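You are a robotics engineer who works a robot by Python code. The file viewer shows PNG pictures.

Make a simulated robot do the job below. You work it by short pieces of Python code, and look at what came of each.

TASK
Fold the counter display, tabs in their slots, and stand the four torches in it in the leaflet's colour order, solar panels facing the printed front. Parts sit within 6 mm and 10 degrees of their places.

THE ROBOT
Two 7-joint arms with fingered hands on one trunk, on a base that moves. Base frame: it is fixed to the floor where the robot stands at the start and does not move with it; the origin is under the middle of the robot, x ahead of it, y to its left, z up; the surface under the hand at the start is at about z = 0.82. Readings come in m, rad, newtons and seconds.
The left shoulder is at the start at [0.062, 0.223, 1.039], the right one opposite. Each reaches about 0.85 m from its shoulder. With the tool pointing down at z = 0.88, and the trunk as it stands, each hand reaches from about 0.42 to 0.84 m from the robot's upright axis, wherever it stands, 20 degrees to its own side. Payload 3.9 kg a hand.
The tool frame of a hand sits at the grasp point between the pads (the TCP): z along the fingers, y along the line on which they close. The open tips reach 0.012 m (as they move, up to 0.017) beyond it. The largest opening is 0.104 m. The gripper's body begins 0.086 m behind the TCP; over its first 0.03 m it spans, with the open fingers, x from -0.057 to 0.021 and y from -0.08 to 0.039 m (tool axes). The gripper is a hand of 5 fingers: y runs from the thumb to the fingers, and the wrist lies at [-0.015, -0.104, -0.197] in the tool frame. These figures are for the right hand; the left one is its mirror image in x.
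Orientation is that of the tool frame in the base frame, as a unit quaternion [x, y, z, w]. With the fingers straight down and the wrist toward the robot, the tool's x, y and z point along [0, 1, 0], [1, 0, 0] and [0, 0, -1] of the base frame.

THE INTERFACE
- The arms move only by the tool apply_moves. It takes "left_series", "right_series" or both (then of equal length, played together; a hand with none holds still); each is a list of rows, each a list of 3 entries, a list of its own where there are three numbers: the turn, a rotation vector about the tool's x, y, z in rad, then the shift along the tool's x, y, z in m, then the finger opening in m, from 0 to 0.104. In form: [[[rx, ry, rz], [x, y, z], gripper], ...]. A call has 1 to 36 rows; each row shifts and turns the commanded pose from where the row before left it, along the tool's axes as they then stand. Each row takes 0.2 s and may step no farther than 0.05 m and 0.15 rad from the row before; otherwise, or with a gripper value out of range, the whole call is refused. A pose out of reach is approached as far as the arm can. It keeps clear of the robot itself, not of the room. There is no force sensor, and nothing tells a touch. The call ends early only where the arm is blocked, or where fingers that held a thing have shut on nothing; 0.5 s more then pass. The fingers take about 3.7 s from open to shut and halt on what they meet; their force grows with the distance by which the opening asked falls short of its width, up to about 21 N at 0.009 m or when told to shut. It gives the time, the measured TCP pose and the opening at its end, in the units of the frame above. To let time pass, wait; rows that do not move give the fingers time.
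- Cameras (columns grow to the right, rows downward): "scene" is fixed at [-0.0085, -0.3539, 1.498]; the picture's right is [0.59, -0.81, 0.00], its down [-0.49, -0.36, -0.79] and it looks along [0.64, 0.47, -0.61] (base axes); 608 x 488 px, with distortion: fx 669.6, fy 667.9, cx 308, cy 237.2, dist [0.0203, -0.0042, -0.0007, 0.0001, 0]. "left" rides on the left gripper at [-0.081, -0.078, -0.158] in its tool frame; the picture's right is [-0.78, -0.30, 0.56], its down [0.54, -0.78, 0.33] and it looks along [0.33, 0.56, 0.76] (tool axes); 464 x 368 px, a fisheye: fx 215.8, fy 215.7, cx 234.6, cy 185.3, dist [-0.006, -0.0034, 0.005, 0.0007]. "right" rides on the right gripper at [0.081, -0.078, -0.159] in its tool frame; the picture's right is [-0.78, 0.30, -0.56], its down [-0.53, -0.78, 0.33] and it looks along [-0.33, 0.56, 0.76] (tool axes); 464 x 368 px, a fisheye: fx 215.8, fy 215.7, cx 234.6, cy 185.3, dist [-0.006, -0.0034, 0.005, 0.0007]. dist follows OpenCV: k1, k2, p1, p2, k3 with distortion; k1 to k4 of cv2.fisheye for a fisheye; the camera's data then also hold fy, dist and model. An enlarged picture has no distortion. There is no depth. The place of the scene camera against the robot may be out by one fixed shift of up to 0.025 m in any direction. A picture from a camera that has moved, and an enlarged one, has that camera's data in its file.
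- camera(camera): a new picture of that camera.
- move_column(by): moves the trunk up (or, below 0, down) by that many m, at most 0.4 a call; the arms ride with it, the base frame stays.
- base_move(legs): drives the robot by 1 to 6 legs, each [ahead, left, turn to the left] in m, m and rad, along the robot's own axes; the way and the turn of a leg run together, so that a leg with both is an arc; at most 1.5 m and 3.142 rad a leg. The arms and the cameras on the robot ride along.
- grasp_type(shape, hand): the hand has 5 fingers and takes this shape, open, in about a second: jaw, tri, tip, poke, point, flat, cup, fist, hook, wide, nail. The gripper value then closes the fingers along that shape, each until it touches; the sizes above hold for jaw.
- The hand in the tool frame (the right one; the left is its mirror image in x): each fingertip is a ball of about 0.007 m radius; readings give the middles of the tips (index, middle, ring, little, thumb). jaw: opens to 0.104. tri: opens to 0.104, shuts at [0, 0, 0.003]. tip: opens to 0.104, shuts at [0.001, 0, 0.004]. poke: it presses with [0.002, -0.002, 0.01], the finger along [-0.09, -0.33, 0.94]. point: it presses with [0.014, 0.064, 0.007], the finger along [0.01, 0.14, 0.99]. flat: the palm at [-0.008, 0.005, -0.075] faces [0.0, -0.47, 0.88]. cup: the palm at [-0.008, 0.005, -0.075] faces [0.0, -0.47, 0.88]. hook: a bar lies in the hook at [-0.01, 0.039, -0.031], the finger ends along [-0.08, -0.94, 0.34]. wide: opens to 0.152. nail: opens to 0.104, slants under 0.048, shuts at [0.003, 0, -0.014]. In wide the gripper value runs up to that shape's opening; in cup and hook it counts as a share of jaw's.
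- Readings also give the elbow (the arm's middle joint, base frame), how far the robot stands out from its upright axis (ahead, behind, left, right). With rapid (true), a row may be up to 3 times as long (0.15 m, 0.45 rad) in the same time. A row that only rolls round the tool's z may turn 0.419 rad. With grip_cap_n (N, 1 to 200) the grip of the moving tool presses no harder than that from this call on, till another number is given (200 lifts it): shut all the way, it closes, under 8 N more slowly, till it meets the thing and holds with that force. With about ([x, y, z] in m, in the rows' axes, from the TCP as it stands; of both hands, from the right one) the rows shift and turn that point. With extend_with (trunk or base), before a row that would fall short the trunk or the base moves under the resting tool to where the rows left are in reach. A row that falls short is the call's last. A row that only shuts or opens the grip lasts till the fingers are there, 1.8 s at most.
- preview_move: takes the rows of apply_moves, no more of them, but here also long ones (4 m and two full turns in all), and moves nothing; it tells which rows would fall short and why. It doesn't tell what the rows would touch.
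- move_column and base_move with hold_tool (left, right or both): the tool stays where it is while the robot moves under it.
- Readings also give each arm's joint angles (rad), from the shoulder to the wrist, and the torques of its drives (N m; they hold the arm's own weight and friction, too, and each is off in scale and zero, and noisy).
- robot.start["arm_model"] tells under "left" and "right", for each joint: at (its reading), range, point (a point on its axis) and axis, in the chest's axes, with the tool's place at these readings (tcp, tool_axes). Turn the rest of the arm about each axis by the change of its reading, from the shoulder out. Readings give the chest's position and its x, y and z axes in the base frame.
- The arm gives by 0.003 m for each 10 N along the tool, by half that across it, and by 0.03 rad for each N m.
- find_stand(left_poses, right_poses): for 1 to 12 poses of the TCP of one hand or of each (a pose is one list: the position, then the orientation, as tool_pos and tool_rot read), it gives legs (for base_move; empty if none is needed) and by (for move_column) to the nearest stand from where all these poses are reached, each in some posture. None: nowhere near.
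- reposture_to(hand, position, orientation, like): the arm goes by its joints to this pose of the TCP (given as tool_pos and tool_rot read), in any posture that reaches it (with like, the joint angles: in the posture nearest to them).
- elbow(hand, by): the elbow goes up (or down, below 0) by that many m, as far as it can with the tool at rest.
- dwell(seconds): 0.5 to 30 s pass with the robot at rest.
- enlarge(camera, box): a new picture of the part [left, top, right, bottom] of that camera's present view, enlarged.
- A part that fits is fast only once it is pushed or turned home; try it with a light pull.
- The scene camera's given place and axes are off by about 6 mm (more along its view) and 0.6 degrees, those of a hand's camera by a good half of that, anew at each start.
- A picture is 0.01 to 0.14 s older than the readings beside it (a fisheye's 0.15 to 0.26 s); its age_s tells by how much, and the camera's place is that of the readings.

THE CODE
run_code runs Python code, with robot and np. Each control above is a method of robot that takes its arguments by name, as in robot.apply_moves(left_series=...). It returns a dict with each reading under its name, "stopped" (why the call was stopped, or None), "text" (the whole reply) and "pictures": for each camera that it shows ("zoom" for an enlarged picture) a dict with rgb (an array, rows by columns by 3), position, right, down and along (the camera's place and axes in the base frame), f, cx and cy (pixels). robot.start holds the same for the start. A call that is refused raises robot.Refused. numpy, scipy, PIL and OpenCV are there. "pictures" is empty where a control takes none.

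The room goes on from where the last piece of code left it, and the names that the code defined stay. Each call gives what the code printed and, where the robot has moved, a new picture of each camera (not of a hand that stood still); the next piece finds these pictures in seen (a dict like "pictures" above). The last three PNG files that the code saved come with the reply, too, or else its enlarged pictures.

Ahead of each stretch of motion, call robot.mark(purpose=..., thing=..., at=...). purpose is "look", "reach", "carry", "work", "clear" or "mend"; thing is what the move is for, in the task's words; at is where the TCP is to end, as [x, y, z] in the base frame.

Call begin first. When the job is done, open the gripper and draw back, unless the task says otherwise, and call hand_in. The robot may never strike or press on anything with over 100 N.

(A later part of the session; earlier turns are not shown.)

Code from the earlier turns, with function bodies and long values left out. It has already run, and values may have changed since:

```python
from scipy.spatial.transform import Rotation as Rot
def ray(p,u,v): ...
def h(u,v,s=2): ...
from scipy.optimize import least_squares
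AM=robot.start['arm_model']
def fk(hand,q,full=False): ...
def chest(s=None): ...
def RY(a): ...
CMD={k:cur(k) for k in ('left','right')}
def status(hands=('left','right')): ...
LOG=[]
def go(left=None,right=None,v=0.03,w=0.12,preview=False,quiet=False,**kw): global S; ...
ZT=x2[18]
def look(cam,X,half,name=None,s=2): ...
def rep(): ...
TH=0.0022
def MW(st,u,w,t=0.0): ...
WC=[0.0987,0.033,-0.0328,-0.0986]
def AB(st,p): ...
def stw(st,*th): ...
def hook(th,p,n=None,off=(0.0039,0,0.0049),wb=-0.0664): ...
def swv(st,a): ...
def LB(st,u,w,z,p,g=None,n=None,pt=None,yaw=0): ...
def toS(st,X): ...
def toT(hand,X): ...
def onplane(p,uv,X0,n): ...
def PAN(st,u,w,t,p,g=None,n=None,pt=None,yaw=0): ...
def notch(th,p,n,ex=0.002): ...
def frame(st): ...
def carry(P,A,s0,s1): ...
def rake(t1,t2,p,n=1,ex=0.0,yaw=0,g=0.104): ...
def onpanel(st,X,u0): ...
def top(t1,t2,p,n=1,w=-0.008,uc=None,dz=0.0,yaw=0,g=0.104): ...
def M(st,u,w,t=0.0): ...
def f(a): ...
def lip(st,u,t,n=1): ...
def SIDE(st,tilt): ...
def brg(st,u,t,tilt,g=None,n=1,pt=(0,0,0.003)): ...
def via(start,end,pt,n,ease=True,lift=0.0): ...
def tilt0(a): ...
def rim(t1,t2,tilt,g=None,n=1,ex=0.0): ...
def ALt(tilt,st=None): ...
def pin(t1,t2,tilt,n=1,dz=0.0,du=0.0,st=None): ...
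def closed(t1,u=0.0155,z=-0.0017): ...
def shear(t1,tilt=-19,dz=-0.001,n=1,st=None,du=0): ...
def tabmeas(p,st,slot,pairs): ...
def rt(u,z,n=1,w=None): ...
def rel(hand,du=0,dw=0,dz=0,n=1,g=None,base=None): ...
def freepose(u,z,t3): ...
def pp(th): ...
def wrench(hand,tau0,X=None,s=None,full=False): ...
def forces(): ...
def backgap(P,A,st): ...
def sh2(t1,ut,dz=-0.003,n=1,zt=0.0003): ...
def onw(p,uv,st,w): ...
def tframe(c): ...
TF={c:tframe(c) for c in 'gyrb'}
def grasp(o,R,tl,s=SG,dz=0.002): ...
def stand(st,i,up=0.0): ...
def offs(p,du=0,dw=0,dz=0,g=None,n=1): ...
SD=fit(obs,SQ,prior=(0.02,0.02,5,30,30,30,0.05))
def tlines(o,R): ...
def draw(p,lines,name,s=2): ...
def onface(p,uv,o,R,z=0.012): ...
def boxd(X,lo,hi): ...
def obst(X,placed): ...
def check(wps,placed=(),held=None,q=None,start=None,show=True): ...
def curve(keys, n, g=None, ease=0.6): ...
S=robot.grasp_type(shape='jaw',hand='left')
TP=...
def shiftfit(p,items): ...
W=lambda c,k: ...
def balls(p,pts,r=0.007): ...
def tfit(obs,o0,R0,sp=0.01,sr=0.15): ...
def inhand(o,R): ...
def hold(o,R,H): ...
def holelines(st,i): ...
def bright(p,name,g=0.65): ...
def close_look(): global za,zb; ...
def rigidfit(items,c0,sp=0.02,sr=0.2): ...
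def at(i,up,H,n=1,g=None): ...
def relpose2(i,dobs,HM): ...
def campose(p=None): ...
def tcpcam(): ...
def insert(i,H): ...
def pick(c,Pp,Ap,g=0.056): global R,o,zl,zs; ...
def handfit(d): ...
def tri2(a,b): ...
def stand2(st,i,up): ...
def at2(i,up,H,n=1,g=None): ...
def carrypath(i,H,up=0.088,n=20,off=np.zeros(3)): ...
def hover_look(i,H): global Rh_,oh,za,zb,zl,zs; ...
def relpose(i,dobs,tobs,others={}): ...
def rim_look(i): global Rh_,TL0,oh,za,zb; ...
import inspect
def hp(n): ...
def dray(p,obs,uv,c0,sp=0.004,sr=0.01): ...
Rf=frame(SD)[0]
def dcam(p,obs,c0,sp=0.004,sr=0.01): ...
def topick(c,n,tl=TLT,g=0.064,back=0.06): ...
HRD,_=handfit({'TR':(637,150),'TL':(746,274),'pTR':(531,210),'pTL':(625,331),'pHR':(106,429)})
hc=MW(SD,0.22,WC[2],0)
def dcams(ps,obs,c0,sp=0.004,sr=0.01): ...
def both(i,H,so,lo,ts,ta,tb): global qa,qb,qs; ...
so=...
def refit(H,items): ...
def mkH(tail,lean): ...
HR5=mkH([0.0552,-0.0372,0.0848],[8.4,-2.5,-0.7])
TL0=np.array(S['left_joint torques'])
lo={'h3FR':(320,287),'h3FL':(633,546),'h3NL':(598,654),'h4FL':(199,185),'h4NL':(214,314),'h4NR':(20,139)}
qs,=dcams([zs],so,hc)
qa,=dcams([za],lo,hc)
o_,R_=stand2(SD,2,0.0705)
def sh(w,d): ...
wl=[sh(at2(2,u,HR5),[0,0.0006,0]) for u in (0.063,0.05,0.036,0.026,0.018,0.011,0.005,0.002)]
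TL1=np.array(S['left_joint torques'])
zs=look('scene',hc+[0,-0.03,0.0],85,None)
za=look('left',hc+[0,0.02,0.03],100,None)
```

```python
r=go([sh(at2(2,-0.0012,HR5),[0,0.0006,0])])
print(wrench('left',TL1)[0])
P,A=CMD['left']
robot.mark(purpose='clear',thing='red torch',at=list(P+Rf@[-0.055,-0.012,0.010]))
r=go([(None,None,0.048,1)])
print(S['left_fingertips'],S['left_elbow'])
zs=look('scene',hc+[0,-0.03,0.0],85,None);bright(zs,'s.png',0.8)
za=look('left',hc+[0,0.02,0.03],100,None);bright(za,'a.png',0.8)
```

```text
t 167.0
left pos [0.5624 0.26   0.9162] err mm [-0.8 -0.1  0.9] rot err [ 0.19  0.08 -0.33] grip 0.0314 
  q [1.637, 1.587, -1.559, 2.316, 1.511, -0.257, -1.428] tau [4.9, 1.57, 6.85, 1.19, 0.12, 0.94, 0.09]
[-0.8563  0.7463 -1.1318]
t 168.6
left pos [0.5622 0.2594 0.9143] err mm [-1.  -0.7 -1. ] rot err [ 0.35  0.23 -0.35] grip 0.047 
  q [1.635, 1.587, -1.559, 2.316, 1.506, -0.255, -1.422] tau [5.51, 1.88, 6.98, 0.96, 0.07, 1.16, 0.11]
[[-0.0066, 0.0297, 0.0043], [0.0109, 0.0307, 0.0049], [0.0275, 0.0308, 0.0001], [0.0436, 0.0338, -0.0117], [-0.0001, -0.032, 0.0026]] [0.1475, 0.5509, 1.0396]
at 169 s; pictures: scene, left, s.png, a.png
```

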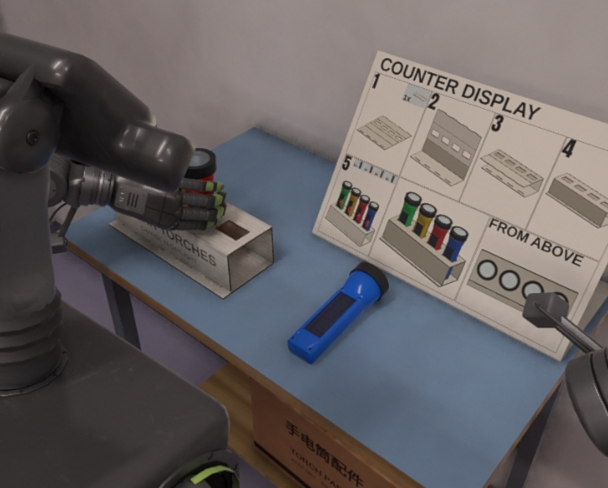

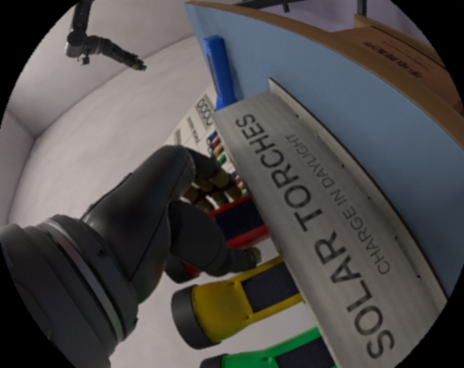

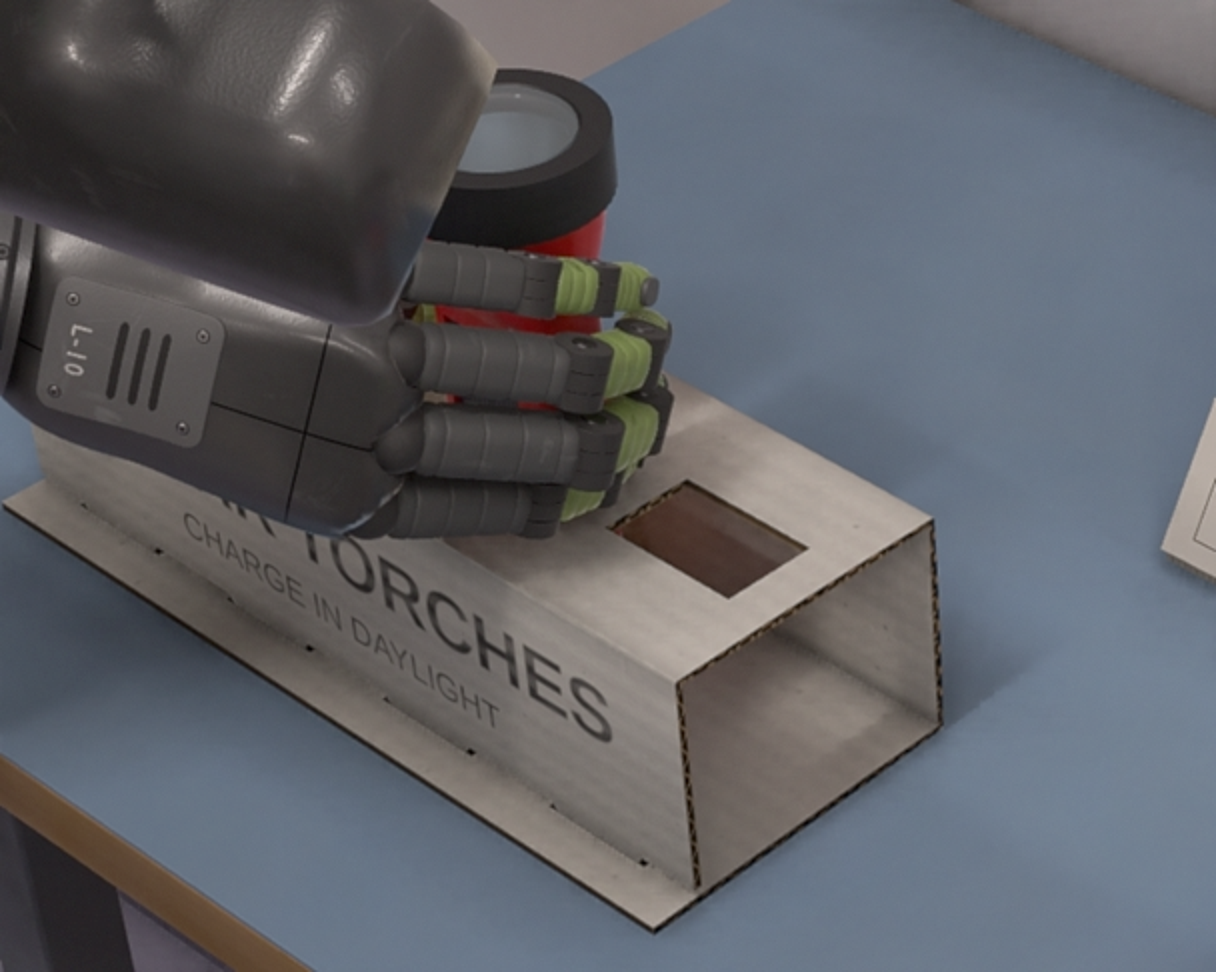

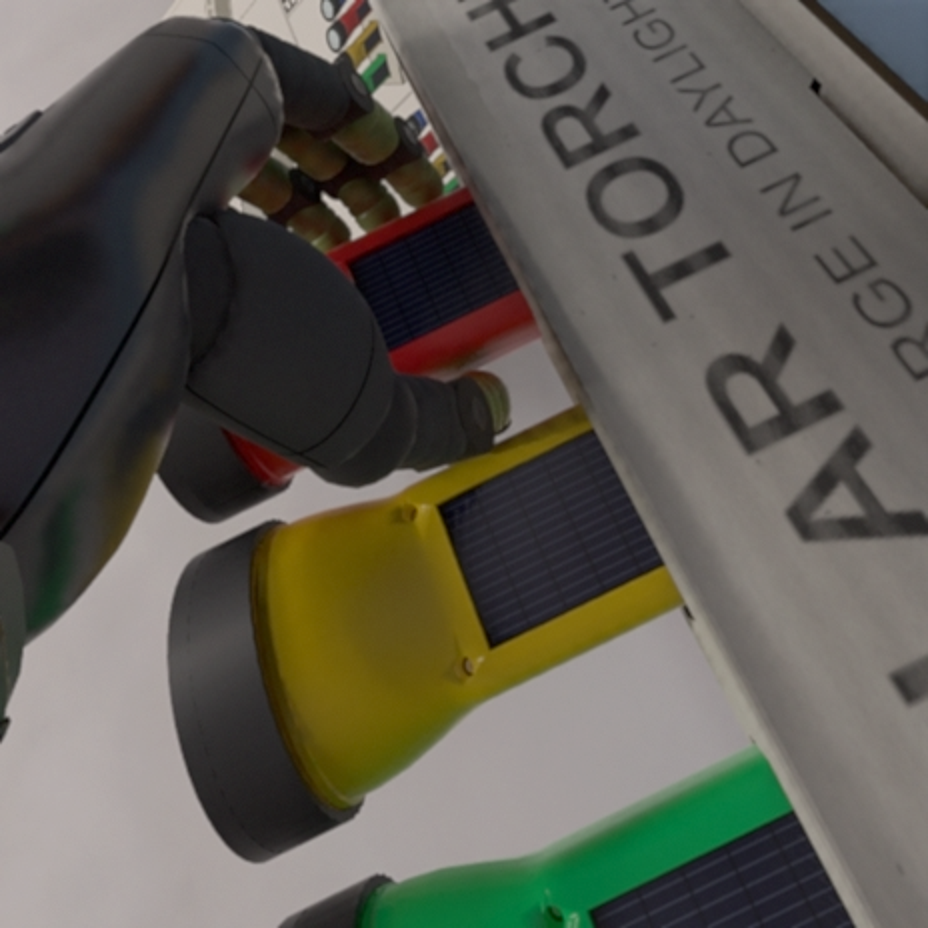

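```python
wl,(Pp,Ap)=topick('b',20,back=0.058)
print(Pp)
for w in wl: print(w[0],w[2])
check(wl+[(Pp,Ap,None,2)],placed=(0,1,2),k0=3)
for k in (3,5,8,12,16,20): check(wl[:k],placed=(0,1,2),k0=k-1)
r=go(wl+[(Pp,Ap,None,2)],preview=True)
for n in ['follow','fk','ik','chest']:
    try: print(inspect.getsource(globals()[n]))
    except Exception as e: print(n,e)
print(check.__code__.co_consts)
```

```text
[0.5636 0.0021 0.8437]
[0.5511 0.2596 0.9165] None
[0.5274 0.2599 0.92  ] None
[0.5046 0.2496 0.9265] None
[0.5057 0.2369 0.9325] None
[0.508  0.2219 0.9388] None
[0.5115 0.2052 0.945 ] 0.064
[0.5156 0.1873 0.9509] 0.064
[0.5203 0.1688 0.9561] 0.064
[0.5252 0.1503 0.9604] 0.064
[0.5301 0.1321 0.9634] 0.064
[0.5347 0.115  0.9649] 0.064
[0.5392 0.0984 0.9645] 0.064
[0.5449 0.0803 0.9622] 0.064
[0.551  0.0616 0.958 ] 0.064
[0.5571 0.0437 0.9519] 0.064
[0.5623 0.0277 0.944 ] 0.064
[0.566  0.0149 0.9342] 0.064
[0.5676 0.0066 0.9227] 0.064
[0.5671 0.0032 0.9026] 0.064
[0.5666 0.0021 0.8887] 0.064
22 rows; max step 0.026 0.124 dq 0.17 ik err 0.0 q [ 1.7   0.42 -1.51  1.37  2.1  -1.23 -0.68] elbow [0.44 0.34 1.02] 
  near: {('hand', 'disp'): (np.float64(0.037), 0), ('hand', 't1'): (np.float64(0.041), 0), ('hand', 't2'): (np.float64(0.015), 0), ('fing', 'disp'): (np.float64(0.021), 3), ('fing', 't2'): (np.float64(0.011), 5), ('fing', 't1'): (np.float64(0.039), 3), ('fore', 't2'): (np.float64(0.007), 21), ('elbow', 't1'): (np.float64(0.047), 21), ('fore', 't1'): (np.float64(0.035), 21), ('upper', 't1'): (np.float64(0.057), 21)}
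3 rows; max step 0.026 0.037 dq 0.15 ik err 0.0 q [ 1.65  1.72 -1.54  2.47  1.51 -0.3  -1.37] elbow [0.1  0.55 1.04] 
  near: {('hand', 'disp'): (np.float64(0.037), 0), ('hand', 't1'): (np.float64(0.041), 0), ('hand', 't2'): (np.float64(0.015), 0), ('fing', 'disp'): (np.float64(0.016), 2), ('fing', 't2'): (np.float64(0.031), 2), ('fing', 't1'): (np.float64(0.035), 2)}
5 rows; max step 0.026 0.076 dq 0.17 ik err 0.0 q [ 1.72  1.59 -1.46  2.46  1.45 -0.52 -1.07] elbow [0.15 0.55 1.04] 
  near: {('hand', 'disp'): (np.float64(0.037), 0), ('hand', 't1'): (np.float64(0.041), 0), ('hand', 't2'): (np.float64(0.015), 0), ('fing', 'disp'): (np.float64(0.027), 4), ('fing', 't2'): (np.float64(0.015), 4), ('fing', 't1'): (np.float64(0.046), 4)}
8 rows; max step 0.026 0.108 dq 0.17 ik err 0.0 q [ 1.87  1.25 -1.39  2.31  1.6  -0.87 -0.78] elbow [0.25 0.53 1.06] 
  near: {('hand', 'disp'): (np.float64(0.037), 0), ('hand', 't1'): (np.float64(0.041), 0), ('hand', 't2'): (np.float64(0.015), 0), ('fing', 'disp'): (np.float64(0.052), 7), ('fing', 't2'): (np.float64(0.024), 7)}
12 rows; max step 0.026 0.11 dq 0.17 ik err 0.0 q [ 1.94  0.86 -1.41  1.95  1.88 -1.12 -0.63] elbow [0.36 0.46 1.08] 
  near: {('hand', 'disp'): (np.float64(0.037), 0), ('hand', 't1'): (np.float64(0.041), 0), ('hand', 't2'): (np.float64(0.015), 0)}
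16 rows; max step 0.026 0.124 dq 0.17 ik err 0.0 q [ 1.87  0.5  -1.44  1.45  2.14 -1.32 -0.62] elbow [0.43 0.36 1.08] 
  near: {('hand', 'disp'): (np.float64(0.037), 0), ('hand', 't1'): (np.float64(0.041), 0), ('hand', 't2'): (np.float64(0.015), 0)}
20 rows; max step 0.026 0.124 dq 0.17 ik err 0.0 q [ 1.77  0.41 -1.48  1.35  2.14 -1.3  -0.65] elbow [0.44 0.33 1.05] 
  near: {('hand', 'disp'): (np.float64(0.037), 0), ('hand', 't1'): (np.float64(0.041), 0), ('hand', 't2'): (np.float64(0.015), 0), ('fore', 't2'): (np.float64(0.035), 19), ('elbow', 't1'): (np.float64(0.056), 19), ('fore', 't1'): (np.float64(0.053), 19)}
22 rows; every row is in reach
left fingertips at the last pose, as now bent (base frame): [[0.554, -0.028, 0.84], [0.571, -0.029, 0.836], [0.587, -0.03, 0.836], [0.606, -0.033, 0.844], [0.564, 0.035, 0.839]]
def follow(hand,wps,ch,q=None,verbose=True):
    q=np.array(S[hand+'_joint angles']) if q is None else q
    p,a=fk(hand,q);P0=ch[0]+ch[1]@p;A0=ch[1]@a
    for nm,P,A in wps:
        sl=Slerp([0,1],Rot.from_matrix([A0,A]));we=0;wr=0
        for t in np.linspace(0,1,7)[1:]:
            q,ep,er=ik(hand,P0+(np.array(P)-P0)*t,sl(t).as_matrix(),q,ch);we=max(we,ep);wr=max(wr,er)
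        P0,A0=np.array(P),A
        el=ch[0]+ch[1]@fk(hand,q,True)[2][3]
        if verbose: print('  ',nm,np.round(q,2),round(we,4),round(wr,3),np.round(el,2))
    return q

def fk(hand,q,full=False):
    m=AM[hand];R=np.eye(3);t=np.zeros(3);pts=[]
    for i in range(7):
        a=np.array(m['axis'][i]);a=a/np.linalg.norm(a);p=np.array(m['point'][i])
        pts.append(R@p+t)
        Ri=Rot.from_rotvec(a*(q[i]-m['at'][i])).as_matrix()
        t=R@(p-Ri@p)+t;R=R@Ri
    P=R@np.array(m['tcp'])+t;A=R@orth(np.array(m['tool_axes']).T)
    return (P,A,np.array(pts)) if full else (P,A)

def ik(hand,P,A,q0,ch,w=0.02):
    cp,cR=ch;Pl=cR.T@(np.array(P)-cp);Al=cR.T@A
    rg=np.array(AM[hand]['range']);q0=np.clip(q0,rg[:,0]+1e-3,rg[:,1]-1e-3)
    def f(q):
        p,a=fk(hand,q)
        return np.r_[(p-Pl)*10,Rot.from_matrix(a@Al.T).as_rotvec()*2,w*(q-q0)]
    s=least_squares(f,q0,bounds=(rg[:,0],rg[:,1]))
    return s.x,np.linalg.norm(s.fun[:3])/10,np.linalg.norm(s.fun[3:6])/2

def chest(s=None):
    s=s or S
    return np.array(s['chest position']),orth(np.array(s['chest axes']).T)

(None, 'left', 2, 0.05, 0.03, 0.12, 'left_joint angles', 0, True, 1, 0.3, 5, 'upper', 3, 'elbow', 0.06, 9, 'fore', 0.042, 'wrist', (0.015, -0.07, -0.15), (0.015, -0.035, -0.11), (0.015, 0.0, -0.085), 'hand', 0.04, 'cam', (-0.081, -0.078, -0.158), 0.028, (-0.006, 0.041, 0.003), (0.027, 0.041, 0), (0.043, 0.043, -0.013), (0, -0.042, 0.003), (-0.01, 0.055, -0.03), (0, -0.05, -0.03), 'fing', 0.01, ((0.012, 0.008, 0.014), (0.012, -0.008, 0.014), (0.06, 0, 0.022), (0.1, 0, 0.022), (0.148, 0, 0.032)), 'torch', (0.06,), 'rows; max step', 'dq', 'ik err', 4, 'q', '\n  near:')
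at 169 s; pictures: scene
```

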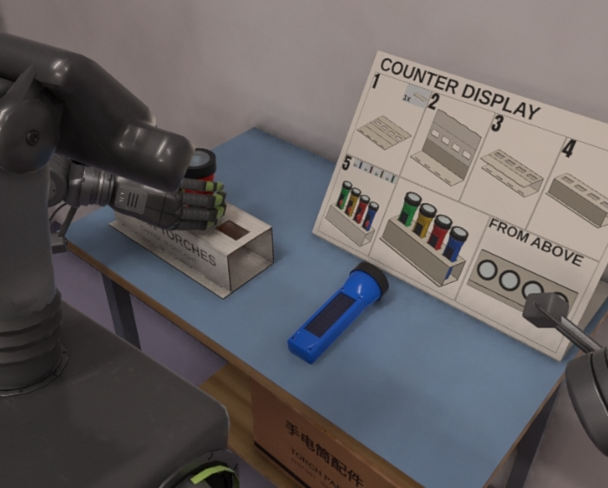

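```python
for L in LOG[-22:]: print(round(L['t'],1),np.round(L['left_tool_pos'],3) if 'left_tool_pos' in L else '',L['left_elbow'])
ch=chest()
def ikz(P,A,ez,q0):
    cp,cR=ch;Pl=cR.T@(np.array(P)-cp);Al=cR.T@A;rg=np.array(AM['left']['range'])
    def f(q):
        p,a,pts=fk('left',q,True)
        return np.r_[(p-Pl)*10,Rot.from_matrix(a@Al.T).as_rotvec()*2,3*((cp+cR@pts[3])[2]-ez)]
    return least_squares(f,q0,bounds=(rg[:,0],rg[:,1])).x
q0=np.array([1.7,0.42,-1.51,1.37,2.1,-1.23,-0.68])
print(AM['left']['range'])
for dz in (0.065,0.0):
    for ez in (1.0,1.03,1.06,1.09,1.12,1.15):
        q=ikz(Pp+[0,0,dz],Ap,ez,q0);print(dz,ez,end=' ');check([(Pp+[0,0,dz+0.0001],Ap,None,1)],placed=(0,1,2),q=q,start=(Pp+[0,0,dz],Ap))
```

```text
117.0 [0.55  0.227 0.94 ] [0.2994, 0.4976, 0.974]
120.4 [ 0.546 -0.073  0.89 ] [0.4516, 0.2521, 0.9682]
123.2 [ 0.543 -0.076  0.843] [0.444, 0.2547, 0.9414]
127.4 [0.57  0.395 1.002] [0.0905, 0.5462, 1.0883]
128.3 [0.571 0.39  0.988] [0.0925, 0.5455, 1.0851]
129.9 [0.572 0.391 0.916] [0.0985, 0.5492, 1.0571]
131.9 [0.571 0.39  0.914] [0.0985, 0.5492, 1.0571]
135.7 [0.574 0.09  0.886] [0.4161, 0.3834, 0.9945]
138.6 [0.572 0.089 0.842] [0.4108, 0.3853, 0.9707]
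142.5 [0.554 0.31  1.004] [0.1034, 0.5493, 1.0646]
144.1 [0.563 0.31  0.991] [0.1143, 0.5504, 1.0593]
145.1 [0.558 0.31  0.985] [0.1094, 0.5497, 1.0602]
147.1 [0.566 0.325 0.921] [0.1132, 0.5497, 1.0554]
147.5 [0.567 0.326 0.919] [0.1129, 0.5516, 1.0538]
148.7 [0.567 0.326 0.919] [0.1129, 0.5516, 1.0538]
154.6 [ 0.576 -0.181  0.888] [0.4505, 0.1412, 1.0378]
157.5 [ 0.571 -0.18   0.842] [0.4528, 0.1483, 1.0252]
163.5 [0.553 0.242 0.999] [0.164, 0.5501, 1.0452]
164.5 [0.556 0.244 0.984] [0.1604, 0.5505, 1.0418]
166.4 [0.563 0.26  0.917] [0.1475, 0.5509, 1.0396]
167.0 [0.562 0.26  0.916] [0.1475, 0.5509, 1.0396]
168.6 [0.562 0.259 0.914] [0.1475, 0.5509, 1.0396]
[[-1.15192, 2.96706], [-0.40143, 2.56563], [-2.56563, 2.56563], [0.03491, 2.51327], [-2.86234, 2.86234], [-2.00713, 2.00713], [-3.00197, 3.00197]]
0.065 1.0 1 rows; max step 0.0 0.0 dq 0.0 ik err 0.0 q [ 1.6   0.36 -1.13  1.35  1.9  -1.51 -0.53] elbow [0.44 0.32 1.  ] 
  near: {('upper', 't1'): (np.float64(0.046), 0), ('upper', 't2'): (np.float64(0.055), 0), ('elbow', 't0'): (np.float64(0.059), 0), ('elbow', 't1'): (np.float64(0.036), 0), ('elbow', 't2'): (np.float64(0.045), 0), ('fore', 't1'): (np.float64(0.038), 0), ('fore', 't2'): (np.float64(0.016), 0)}
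0.065 1.03 1 rows; max step 0.0 0.0 dq 0.0 ik err 0.0 q [ 1.71  0.39 -1.31  1.35  2.04 -1.4  -0.58] elbow [0.44 0.33 1.03] 
  near: {('upper', 't1'): (np.float64(0.056), 0), ('elbow', 't1'): (np.float64(0.046), 0), ('elbow', 't2'): (np.float64(0.059), 0), ('fore', 't1'): (np.float64(0.049), 0), ('fore', 't2'): (np.float64(0.033), 0)}
0.065 1.06 1 rows; max step 0.0 0.0 dq 0.0 ik err 0.0 q [ 1.82  0.41 -1.49  1.35  2.18 -1.31 -0.63] elbow [0.44 0.34 1.06] 
  near: {('fore', 't2'): (np.float64(0.051), 0)}
0.065 1.09 1 rows; max step 0.0 0.0 dq 0.0 ik err 0.0 q [ 1.93  0.41 -1.66  1.35  2.32 -1.23 -0.7 ] elbow [0.43 0.34 1.09] 
  near: {}
0.065 1.12 1 rows; max step 0.0 0.0 dq 0.0 ik err 0.0 q [ 2.04  0.39 -1.84  1.35  2.49 -1.15 -0.79] elbow [0.43 0.33 1.12] 
  near: {}
0.065 1.15 1 rows; max step 0.0 0.0 dq 0.0 ik err 0.0 q [ 2.14  0.35 -2.02  1.35  2.67 -1.09 -0.9 ] elbow [0.42 0.32 1.15] 
  near: {}
0.0 1.0 1 rows; max step 0.0 0.0 dq 0.0 ik err 0.0 q [ 1.61  0.41 -1.37  1.37  1.99 -1.31 -0.64] elbow [0.44 0.34 1.  ] 
  near: {('upper', 't1'): (np.float64(0.051), 0), ('elbow', 't0'): (np.float64(0.057), 0), ('elbow', 't1'): (np.float64(0.041), 0), ('elbow', 't2'): (np.float64(0.056), 0), ('fore', 't1'): (np.float64(0.028), 0), ('fore', 't2'): (np.float64(-0.004), 0)}
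0.0 1.03 1 rows; max step 0.0 0.0 dq 0.0 ik err 0.0 q [ 1.72  0.42 -1.54  1.37  2.13 -1.21 -0.69] elbow [0.44 0.34 1.03] 
  near: {('upper', 't1'): (np.float64(0.059), 0), ('elbow', 't1'): (np.float64(0.049), 0), ('fore', 't1'): (np.float64(0.037), 0), ('fore', 't2'): (np.float64(0.01), 0)}
0.0 1.06 1 rows; max step 0.0 0.0 dq 0.0 ik err 0.0 q [ 1.83  0.41 -1.72  1.37  2.28 -1.13 -0.76] elbow [0.44 0.34 1.06] 
  near: {('fore', 't1'): (np.float64(0.052), 0), ('fore', 't2'): (np.float64(0.024), 0)}
0.0 1.09 1 rows; max step 0.0 0.0 dq 0.0 ik err 0.0 q [ 1.94  0.39 -1.89  1.37  2.45 -1.05 -0.85] elbow [0.44 0.33 1.09] 
  near: {('fore', 't2'): (np.float64(0.039), 0)}
0.0 1.12 1 rows; max step 0.0 0.0 dq 0.0 ik err 0.0 q [ 2.05  0.35 -2.07  1.37  2.64 -0.98 -0.96] elbow [0.43 0.32 1.12] 
  near: {('fore', 't2'): (np.float64(0.053), 0)}
0.0 1.15 1 rows; max step 0.0 0.0 dq 0.0 ik err 0.0 q [ 2.14  0.28 -2.25  1.37  2.86 -0.94 -1.1 ] elbow [0.43 0.3  1.15] 
  near: {}
at 169 s; pictures: none, as the robot has not moved
```

```python
robot.mark(purpose='reach',thing='blue torch',at=list(Pp))
r=go(wl[:18])
print(S['left_elbow'])
if not r['stopped']:
    by=1.125-S['left_elbow'][2]
    if by>0.015:
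        S=robot.elbow(hand='left',by=float(by));print(S['stopped'],S['left_elbow']);status(('left',))
o,R=TF['b'][:2]
zl=look('left',o+R@[0.07,0,0],80,None);draw(zl,tlines(o,R),'l.png')
zs=look('scene',Pp,80,None);draw(zs,tlines(o,R),'s.png')
z2=look('scene',hc+[0,0,0.02],85,None);draw(z2,tlines(*stand(SD,2))+tlines(*stand(SD,1))+holelines(SD,2)+holelines(SD,3),'d.png')
```

```text
t 172.8
left pos [0.5663 0.0076 0.9209] err mm [-1.3  1.  -1.8] rot err [ 0.12  0.09 -0.18] grip 0.0659 
  q [1.857, 0.414, -1.496, 1.372, 2.196, -1.316, -0.613] tau [15.72, 0.7, 8.18, 0.29, 0.54, 0.51, 0.03]
[0.4409, 0.3349, 1.0705]
None [0.4272, 0.3329, 1.1302]
left pos [0.5662 0.0072 0.9205] err mm [-1.4  0.6 -2.2] rot err [ 0.1  0.1 -0.3] grip 0.0659 
  q [2.066, 0.396, -1.827, 1.374, 2.482, -1.166, -0.763] tau [15.17, 0.56, 7.99, -1.27, 0.55, 0.27, 0.06]
at 174 s; pictures: scene, left, l.png, s.png, d.png
```

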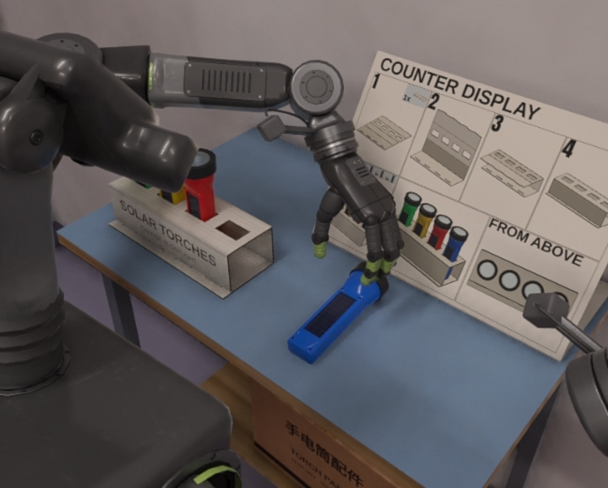

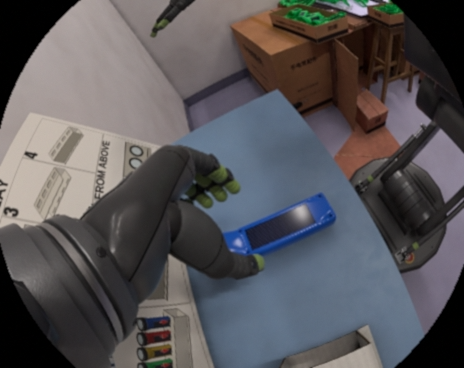

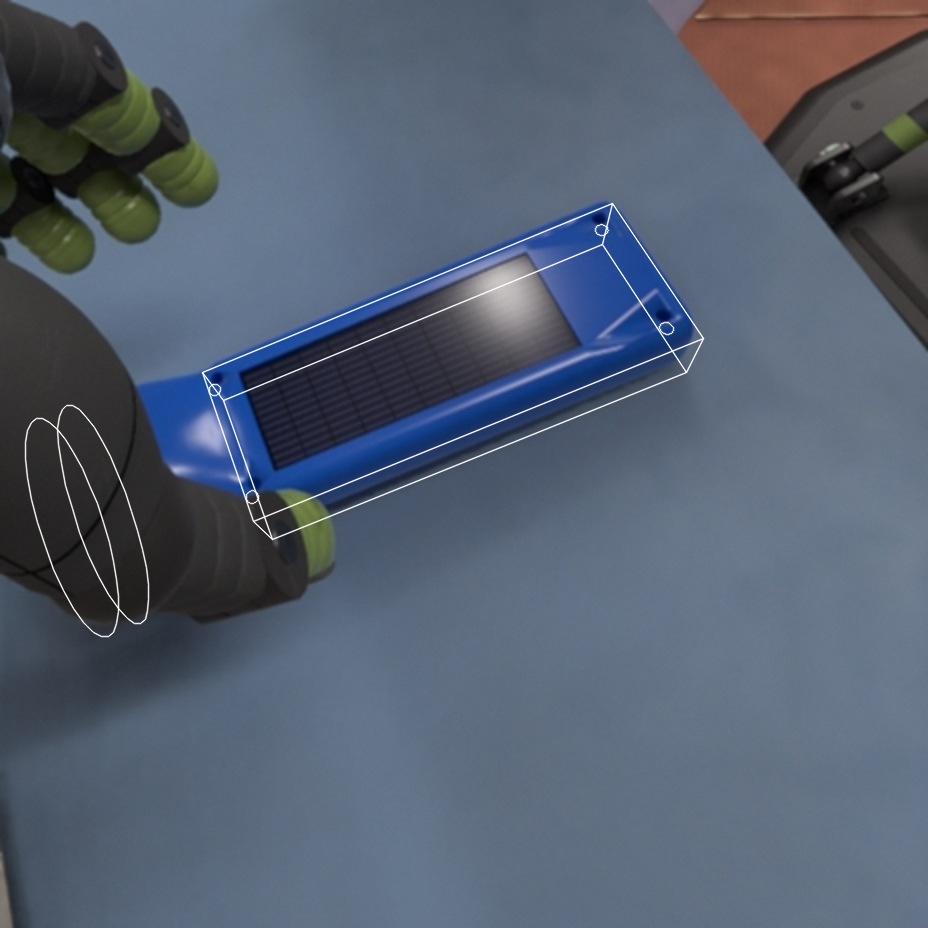

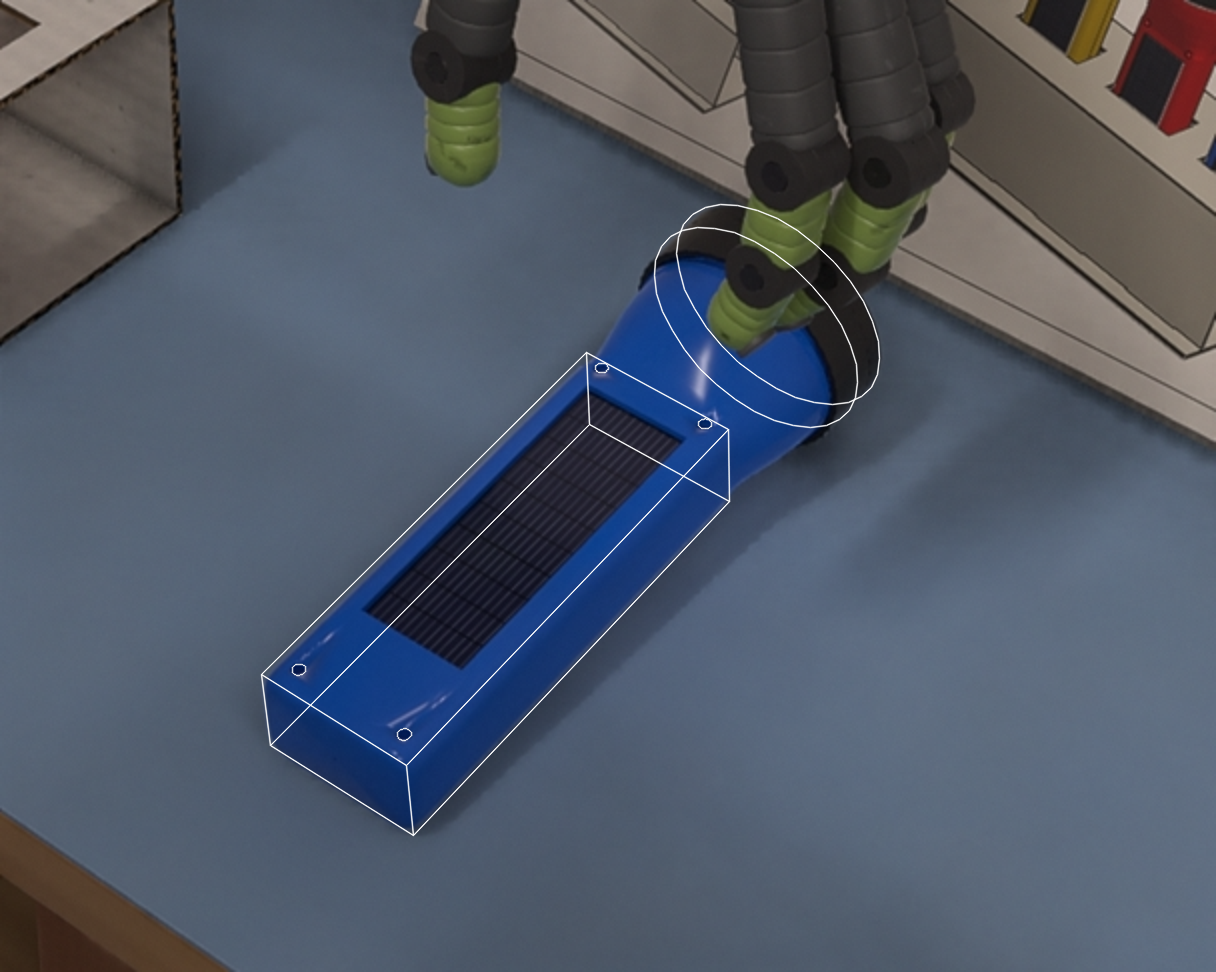

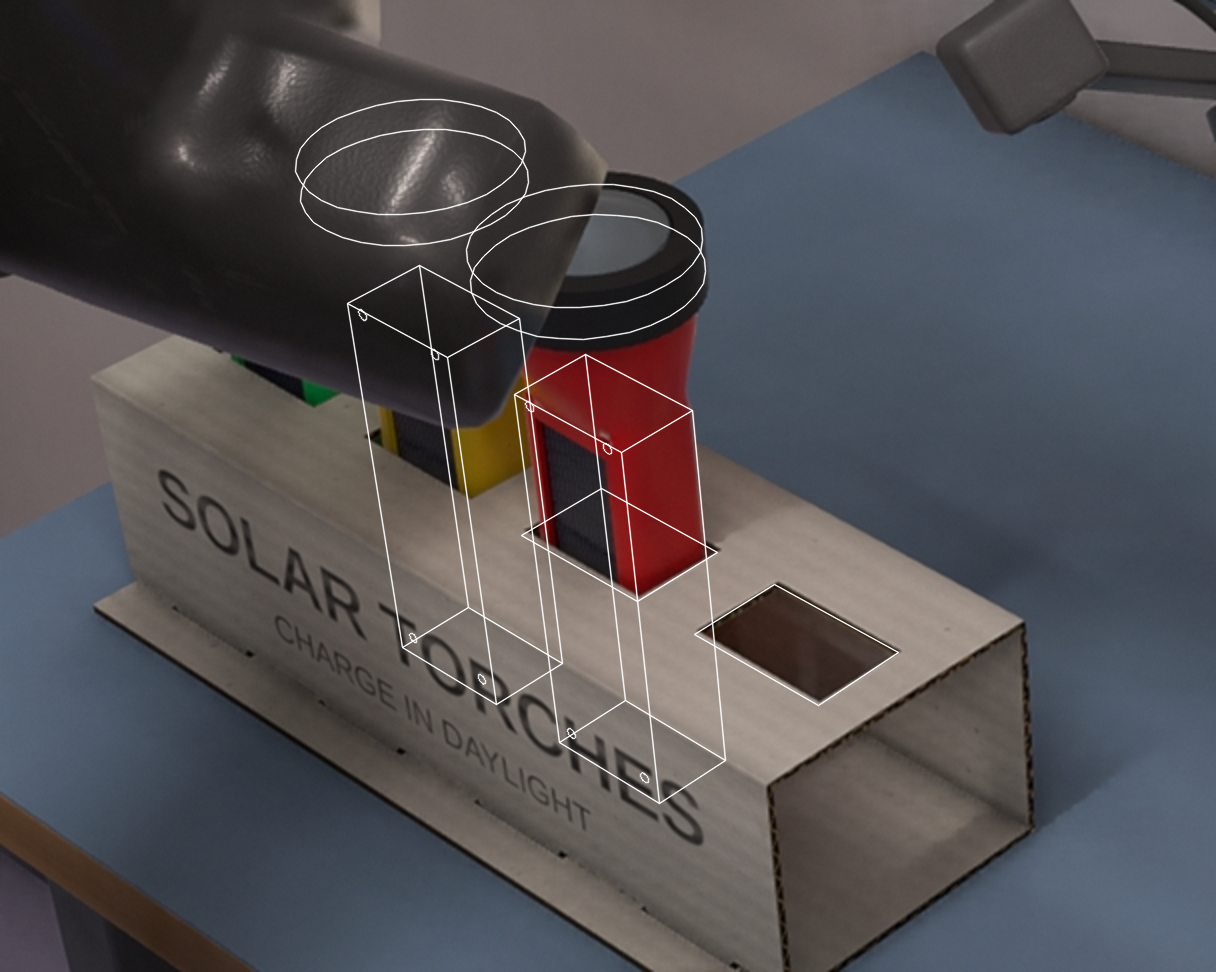

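```python
wl=[(Pp+[0.003,0,0.048],Ap,0.060,1),(Pp+[0.0015,0,0.022],Ap,0.056,2),(Pp,Ap,0.056,2),(None,None,0.0,1)]
check(wl[:3],placed=(0,1,2))
r=go(wl)
print(S['left_elbow'],S['left_fingertips'])
zl=look('left',o+R@[0.06,0,0],75,'l.png')
zs=look('scene',Pp,80,None);draw(zs,tlines(o,R),'s.png')
```

```text
5 rows; max step 0.031 0.0 dq 0.06 ik err 0.0 q [ 1.93  0.4  -1.88  1.38  2.43 -1.06 -0.84] elbow [0.44 0.33 1.09] 
  near: {('fore', 't2'): (np.float64(0.038), 4)}
t 177.0
left pos [0.5618 0.0029 0.8413] err mm [-1.8  0.8 -2.4] rot err [ 0.1   0.09 -0.3 ] grip 0.0345 
  q [1.904, 0.407, -1.817, 1.419, 2.353, -1.061, -0.773] tau [15.8, 0.48, 8.38, -0.63, 0.73, 0.2, 0.03]
[0.4358, 0.3321, 1.0805] [[-0.0059, 0.0248, 0.004], [0.0101, 0.0232, 0.0049], [0.0275, 0.0212, 0.0008], [0.0423, 0.0257, -0.012], [-0.0027, -0.0274, 0.0036]]
at 177 s; pictures: scene, left, l.png, s.png
```

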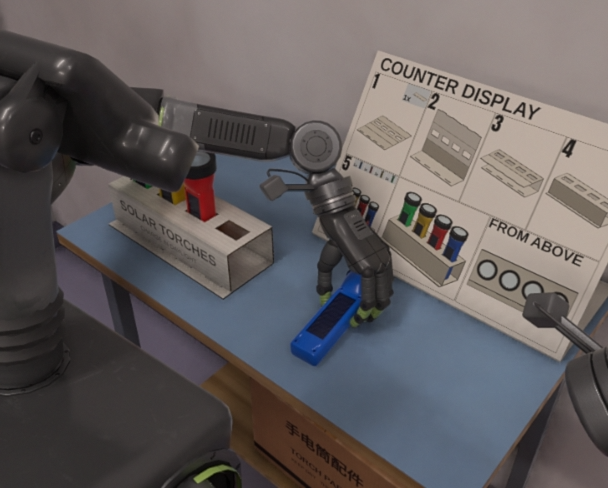

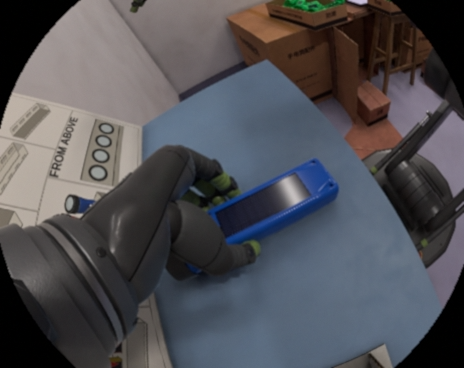

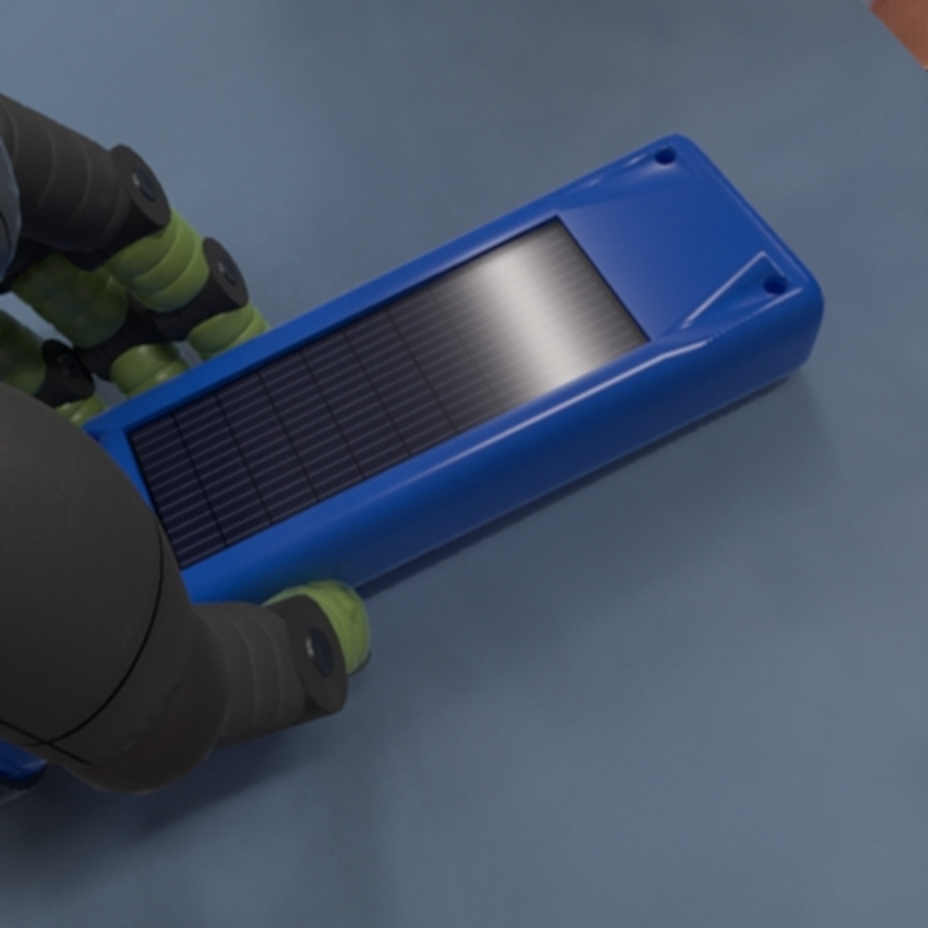

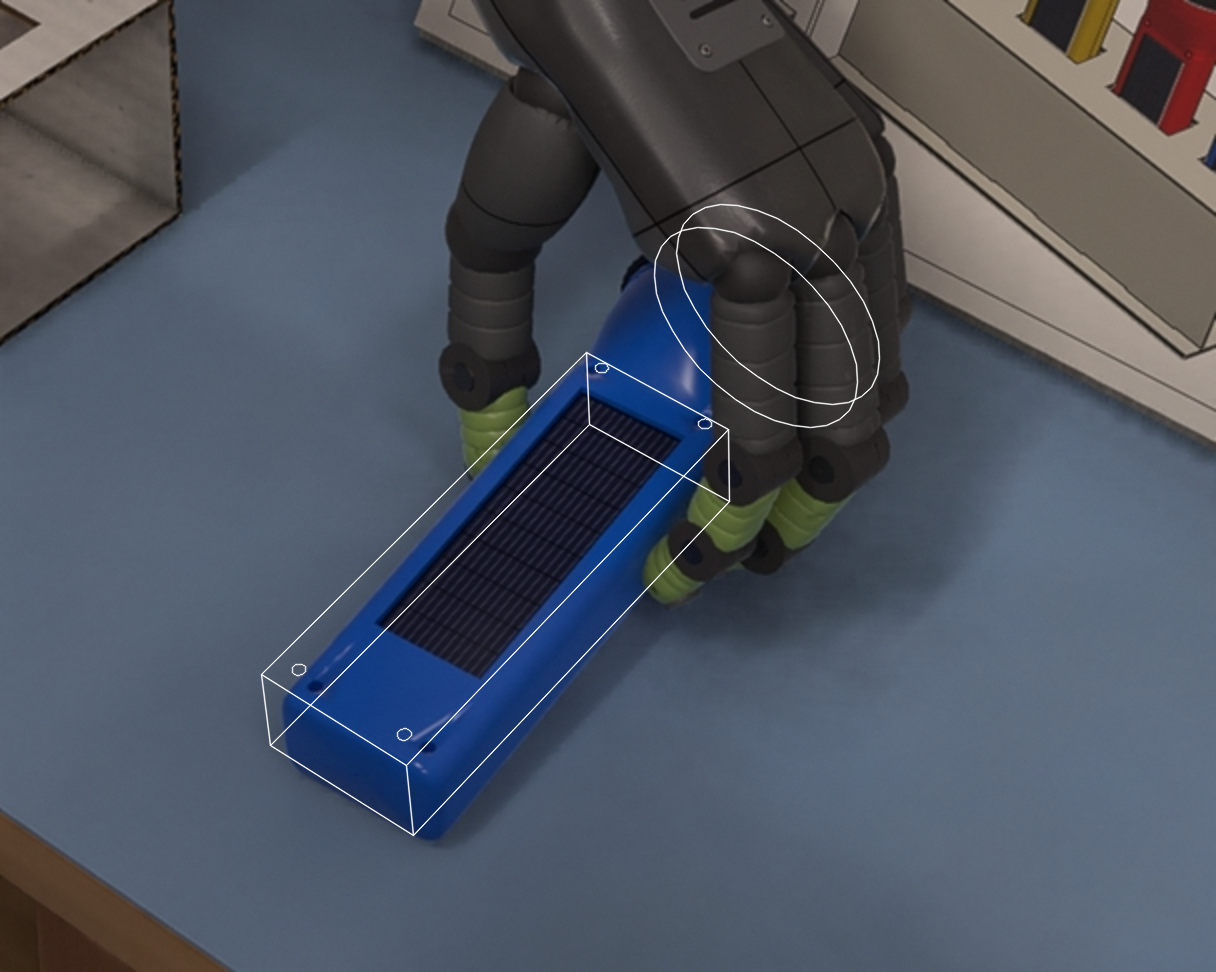

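```python
HB,_=handfit({'TR':(665,157),'TL':(774,286),'pTR':(556,214),'pTL':(650,341),'pHR':(123,431)})
dR=HR5[1]@HRD[1].T;dt=HR5[0]-dR@HRD[0];print(np.degrees(Rot.from_matrix(dR).as_rotvec()),dt)
HB2=(dR@HB[0]+dt,dR@HB[1])
wl=carrypath(3,HB2,up=0.087,n=18)
for w in wl: print(w[0],(w[0]+w[1]@HB2[0]))
check(wl,placed=(0,1,2),held=HB2)
ins=[at2(3,u,HB2) for u in (0.06,0.035,0.018,0.001)]
Pe,Ae=ins[-1][:2]
out=[(Pe+Rf@[-0.03,-0.002,0.004],Ae,None,1),(Pe+Rf@[-0.055,-0.012,0.01],Ae,None,1)]
r=go(wl+ins+out,preview=True)
for k in (1,2,3,4): check(wl+ins[:k],placed=(0,1,2),held=HB2,k0=17)
check(wl+ins+out,placed=(0,1,2),k0=21)
```

```text
res px [1.  1.  1.  0.8 0.6] 
 shift mm [-2.7 -8.1  1. ] deg [0.26 0.1  4.12] +- [0.15 0.75 1.08 1.33 0.92 0.47]
grip point in torch [ 0.0928  0.0007 -0.0012] turn [ 0.5 -0.1  4.1] cam tcp - cmd [-0.0025  0.0023 -0.0014]
[-1.1882  1.1046  1.3478] [-0.0037 -0.003  -0.0004]
[0.5636 0.0023 0.8582] [0.4681 0.0038 0.8481]
[0.5636 0.0029 0.8843] [0.4683 0.0047 0.8725]
[0.5634 0.0054 0.9041] [0.4687 0.0076 0.8883]
[0.563  0.0117 0.9217] [0.4695 0.0146 0.8997]
[0.5623 0.021  0.9377] [0.4711 0.0249 0.9077]
[0.5613 0.0327 0.952 ] [0.4738 0.0377 0.9128]
[0.5603 0.0461 0.9644] [0.4778 0.0525 0.9155]
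[0.5591 0.0605 0.9749] [0.4832 0.0683 0.9166]
[0.5579 0.0752 0.9835] [0.4898 0.0844 0.9164]
[0.5568 0.0895 0.9899] [0.4972 0.1    0.9153]
[0.5557 0.1026 0.9941] [0.5048 0.1144 0.9134]
[0.5548 0.1145 0.9964] [0.5124 0.1273 0.9112]
[0.5539 0.1263 0.9984] [0.5203 0.1401 0.9095]
[0.5529 0.1383 1.0001] [0.5285 0.153  0.9084]
[0.552  0.1504 1.0014] [0.537  0.1659 0.9078]
[0.551  0.1625 1.0023] [0.5456 0.1789 0.9078]
[0.5503 0.172  1.0026] [0.5522 0.1888 0.9081]
[0.5499 0.1767 1.0027] [0.5555 0.1938 0.9083]
18 rows; max step 0.026 0.123 dq 0.14 ik err 0.0 q [ 2.27  1.33 -1.89  2.47  0.92 -0.59 -0.62] elbow [0.22 0.53 1.08] 
  near: {('fore', 't2'): (np.float64(0.043), 0), ('torch', 'disp'): (np.float64(0.011), 15), ('torch', 't2'): (np.float64(0.027), 17)}
24 rows; left hand would fall short: row 24 (row 24: joint 4 at its end (1 is at the shoulder); short by 0.025 m and 0.0 rad; the last pose is in reach with the trunk moved by 0.05 m; with extend_with the robot looks for a place from which the rows are in reach)
left fingertips at the last pose, as now bent (base frame): [[0.504, 0.162, 0.919], [0.51, 0.161, 0.935], [0.513, 0.163, 0.952], [0.506, 0.158, 0.97], [0.507, 0.213, 0.926]]
19 rows; max step 0.027 0.123 dq 0.14 ik err 0.0 q [ 2.18  1.34 -1.92  2.47  0.77 -0.55 -0.57] elbow [0.22 0.54 1.07] 
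  near: {('fore', 't2'): (np.float64(0.043), 0), ('torch', 'disp'): (np.float64(-0.014), 18), ('torch', 't2'): (np.float64(0.024), 18), ('hand', 't2'): (np.float64(0.058), 18)}
20 rows; max step 0.027 0.123 dq 0.14 ik err 0.0 q [ 2.1   1.36 -1.94  2.46  0.63 -0.52 -0.51] elbow [0.22 0.54 1.06] 
  near: {('fore', 't2'): (np.float64(0.043), 0), ('torch', 'disp'): (np.float64(-0.014), 18), ('torch', 't2'): (np.float64(0.02), 19), ('hand', 't2'): (np.float64(0.049), 19)}
21 rows; max step 0.027 0.123 dq 0.14 ik err 0.0 q [ 2.05  1.38 -1.95  2.43  0.62 -0.42 -0.47] elbow [0.21 0.54 1.06] 
  near: {('fore', 't2'): (np.float64(0.043), 0), ('torch', 'disp'): (np.float64(-0.016), 20), ('torch', 't2'): (np.float64(0.012), 20), ('hand', 't2'): (np.float64(0.039), 20), ('hand', 'disp'): (np.float64(0.048), 20)}
22 rows; max step 0.027 0.123 dq 0.14 ik err 0.0 q [ 1.99  1.4  -1.95  2.39  0.57 -0.33 -0.4 ] elbow [0.21 0.54 1.05] 
  near: {('fore', 't2'): (np.float64(0.043), 0), ('torch', 'disp'): (np.float64(-0.022), 21), ('torch', 't2'): (np.float64(0.005), 21), ('hand', 't2'): (np.float64(0.032), 21), ('hand', 'disp'): (np.float64(0.034), 21)}
24 rows; max step 0.03 0.123 dq 0.23 ik err 0.0114 q [ 2.03  1.52 -1.95  2.51  0.82 -0.34 -0.64] elbow [0.17 0.55 1.04] 
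  near: {('fore', 't2'): (np.float64(0.043), 0), ('hand', 't2'): (np.float64(0.032), 21), ('hand', 'disp'): (np.float64(0.034), 21), ('fing', 'disp'): (np.float64(0.007), 21), ('fing', 't2'): (np.float64(-0.004), 21), ('fing', 't1'): (np.float64(0.055), 21)}
at 177 s; pictures: scene
```

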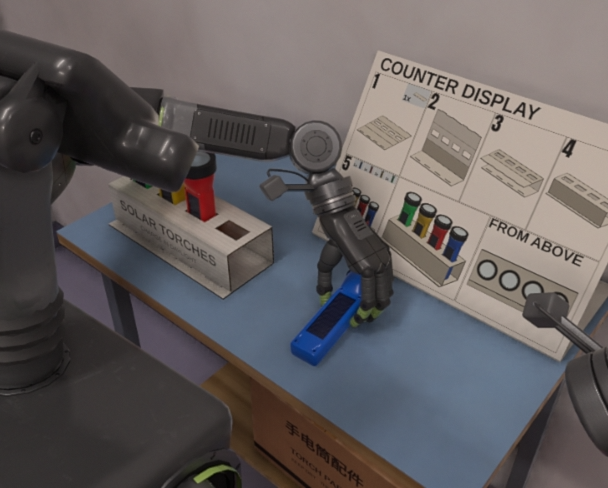

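```python
def stand2(st,i,up):
    Rf=frame(st)[0];hc=MW(st,0.22,WC[i],TH/2);k=np.clip((up-0.004)/0.03,0,1)
    R=Rf@Rot.from_rotvec(np.radians([9*k,(3.0 if i==3 else -4.5)*k,0])).as_matrix()@RY(-90)
    return hc-R@[hc[2]-ZT-up,0,0],R
wl=carrypath(3,HB2,up=0.086,n=18)
for w in wl[-8:]: print(w[0],(w[0]+w[1]@HB2[0]))
check(wl,placed=(0,1,2),held=HB2)
ins=[at2(3,u,HB2) for u in (0.06,0.035,0.018,0.001)]
Pe,Ae=ins[-1][:2]
def away(Pe,Ae,n=10):
    return curve([(Pe+Rf@[0,-0.002,0],Ae),(Pe+Rf@[-0.028,-0.002,0.004],RY(3)@Ae),(Pe+Rf@[-0.056,-0.014,0.012],RY(14)@Ae),(Pe+Rf@[-0.08,-0.13,0.06],RY(28)@Ae)],n)
out=away(Pe,Ae,12)
r=go(wl+ins+out,preview=True)
for k in (1,2,3,4): check(wl+ins[:k],placed=(0,1,2),held=HB2,k0=17)
qe=check(wl+ins,placed=(0,1,2),held=HB2,show=False);print(qe)
```

```text
[0.5642 0.1016 0.994 ] [0.5068 0.1135 0.9179]
[0.5643 0.1135 0.9961] [0.5143 0.1265 0.9151]
[0.5643 0.1254 0.9978] [0.5222 0.1395 0.9127]
[0.5644 0.1374 0.9993] [0.5304 0.1525 0.9108]
[0.5645 0.1495 1.0004] [0.5389 0.1656 0.9093]
[0.5646 0.1617 1.0012] [0.5476 0.1787 0.9082]
[0.5646 0.1712 1.0015] [0.5544 0.1887 0.9076]
[0.5647 0.1759 1.0015] [0.5578 0.1938 0.9074]
18 rows; max step 0.025 0.114 dq 0.11 ik err 0.0 q [ 2.31  1.25 -1.88  2.36  1.19 -0.64 -0.74] elbow [0.24 0.53 1.1 ] 
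  near: {('fore', 't2'): (np.float64(0.042), 0), ('torch', 'disp'): (np.float64(0.01), 17), ('torch', 't2'): (np.float64(0.027), 17)}
34 rows; every row is in reach
left fingertips at the last pose, as now bent (base frame): [[0.468, 0.046, 0.97], [0.48, 0.045, 0.981], [0.491, 0.047, 0.995], [0.493, 0.042, 1.014], [0.473, 0.097, 0.974]]
19 rows; max step 0.026 0.114 dq 0.11 ik err 0.0 q [ 2.24  1.27 -1.91  2.38  1.08 -0.6  -0.71] elbow [0.23 0.53 1.09] 
  near: {('fore', 't2'): (np.float64(0.042), 0), ('torch', 'disp'): (np.float64(-0.014), 18), ('torch', 't2'): (np.float64(0.024), 18), ('hand', 't2'): (np.float64(0.052), 18)}
20 rows; max step 0.026 0.114 dq 0.12 ik err 0.0 q [ 2.18  1.3  -1.93  2.39  0.96 -0.57 -0.67] elbow [0.23 0.53 1.08] 
  near: {('fore', 't2'): (np.float64(0.042), 0), ('torch', 'disp'): (np.float64(-0.014), 18), ('torch', 't2'): (np.float64(0.02), 19), ('hand', 't2'): (np.float64(0.043), 19)}
21 rows; max step 0.026 0.114 dq 0.15 ik err 0.0 q [ 2.08  1.36 -1.94  2.4   0.81 -0.44 -0.58] elbow [0.21 0.54 1.06] 
  near: {('fore', 't2'): (np.float64(0.042), 0), ('torch', 'disp'): (np.float64(-0.016), 20), ('torch', 't2'): (np.float64(0.012), 20), ('hand', 't2'): (np.float64(0.035), 20), ('hand', 'disp'): (np.float64(0.051), 20)}
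22 rows; max step 0.026 0.114 dq 0.22 ik err 0.0 q [ 1.94  1.4  -1.9   2.39  0.58 -0.34 -0.42] elbow [0.2  0.54 1.05] 
  near: {('fore', 't2'): (np.float64(0.042), 0), ('torch', 'disp'): (np.float64(-0.022), 21), ('torch', 't2'): (np.float64(0.005), 21), ('hand', 't2'): (np.float64(0.032), 21), ('hand', 'disp'): (np.float64(0.034), 21)}
[ 1.9429  1.4024 -1.9035  2.392   0.5849 -0.3393 -0.4244]
at 177 s; pictures: scene
```

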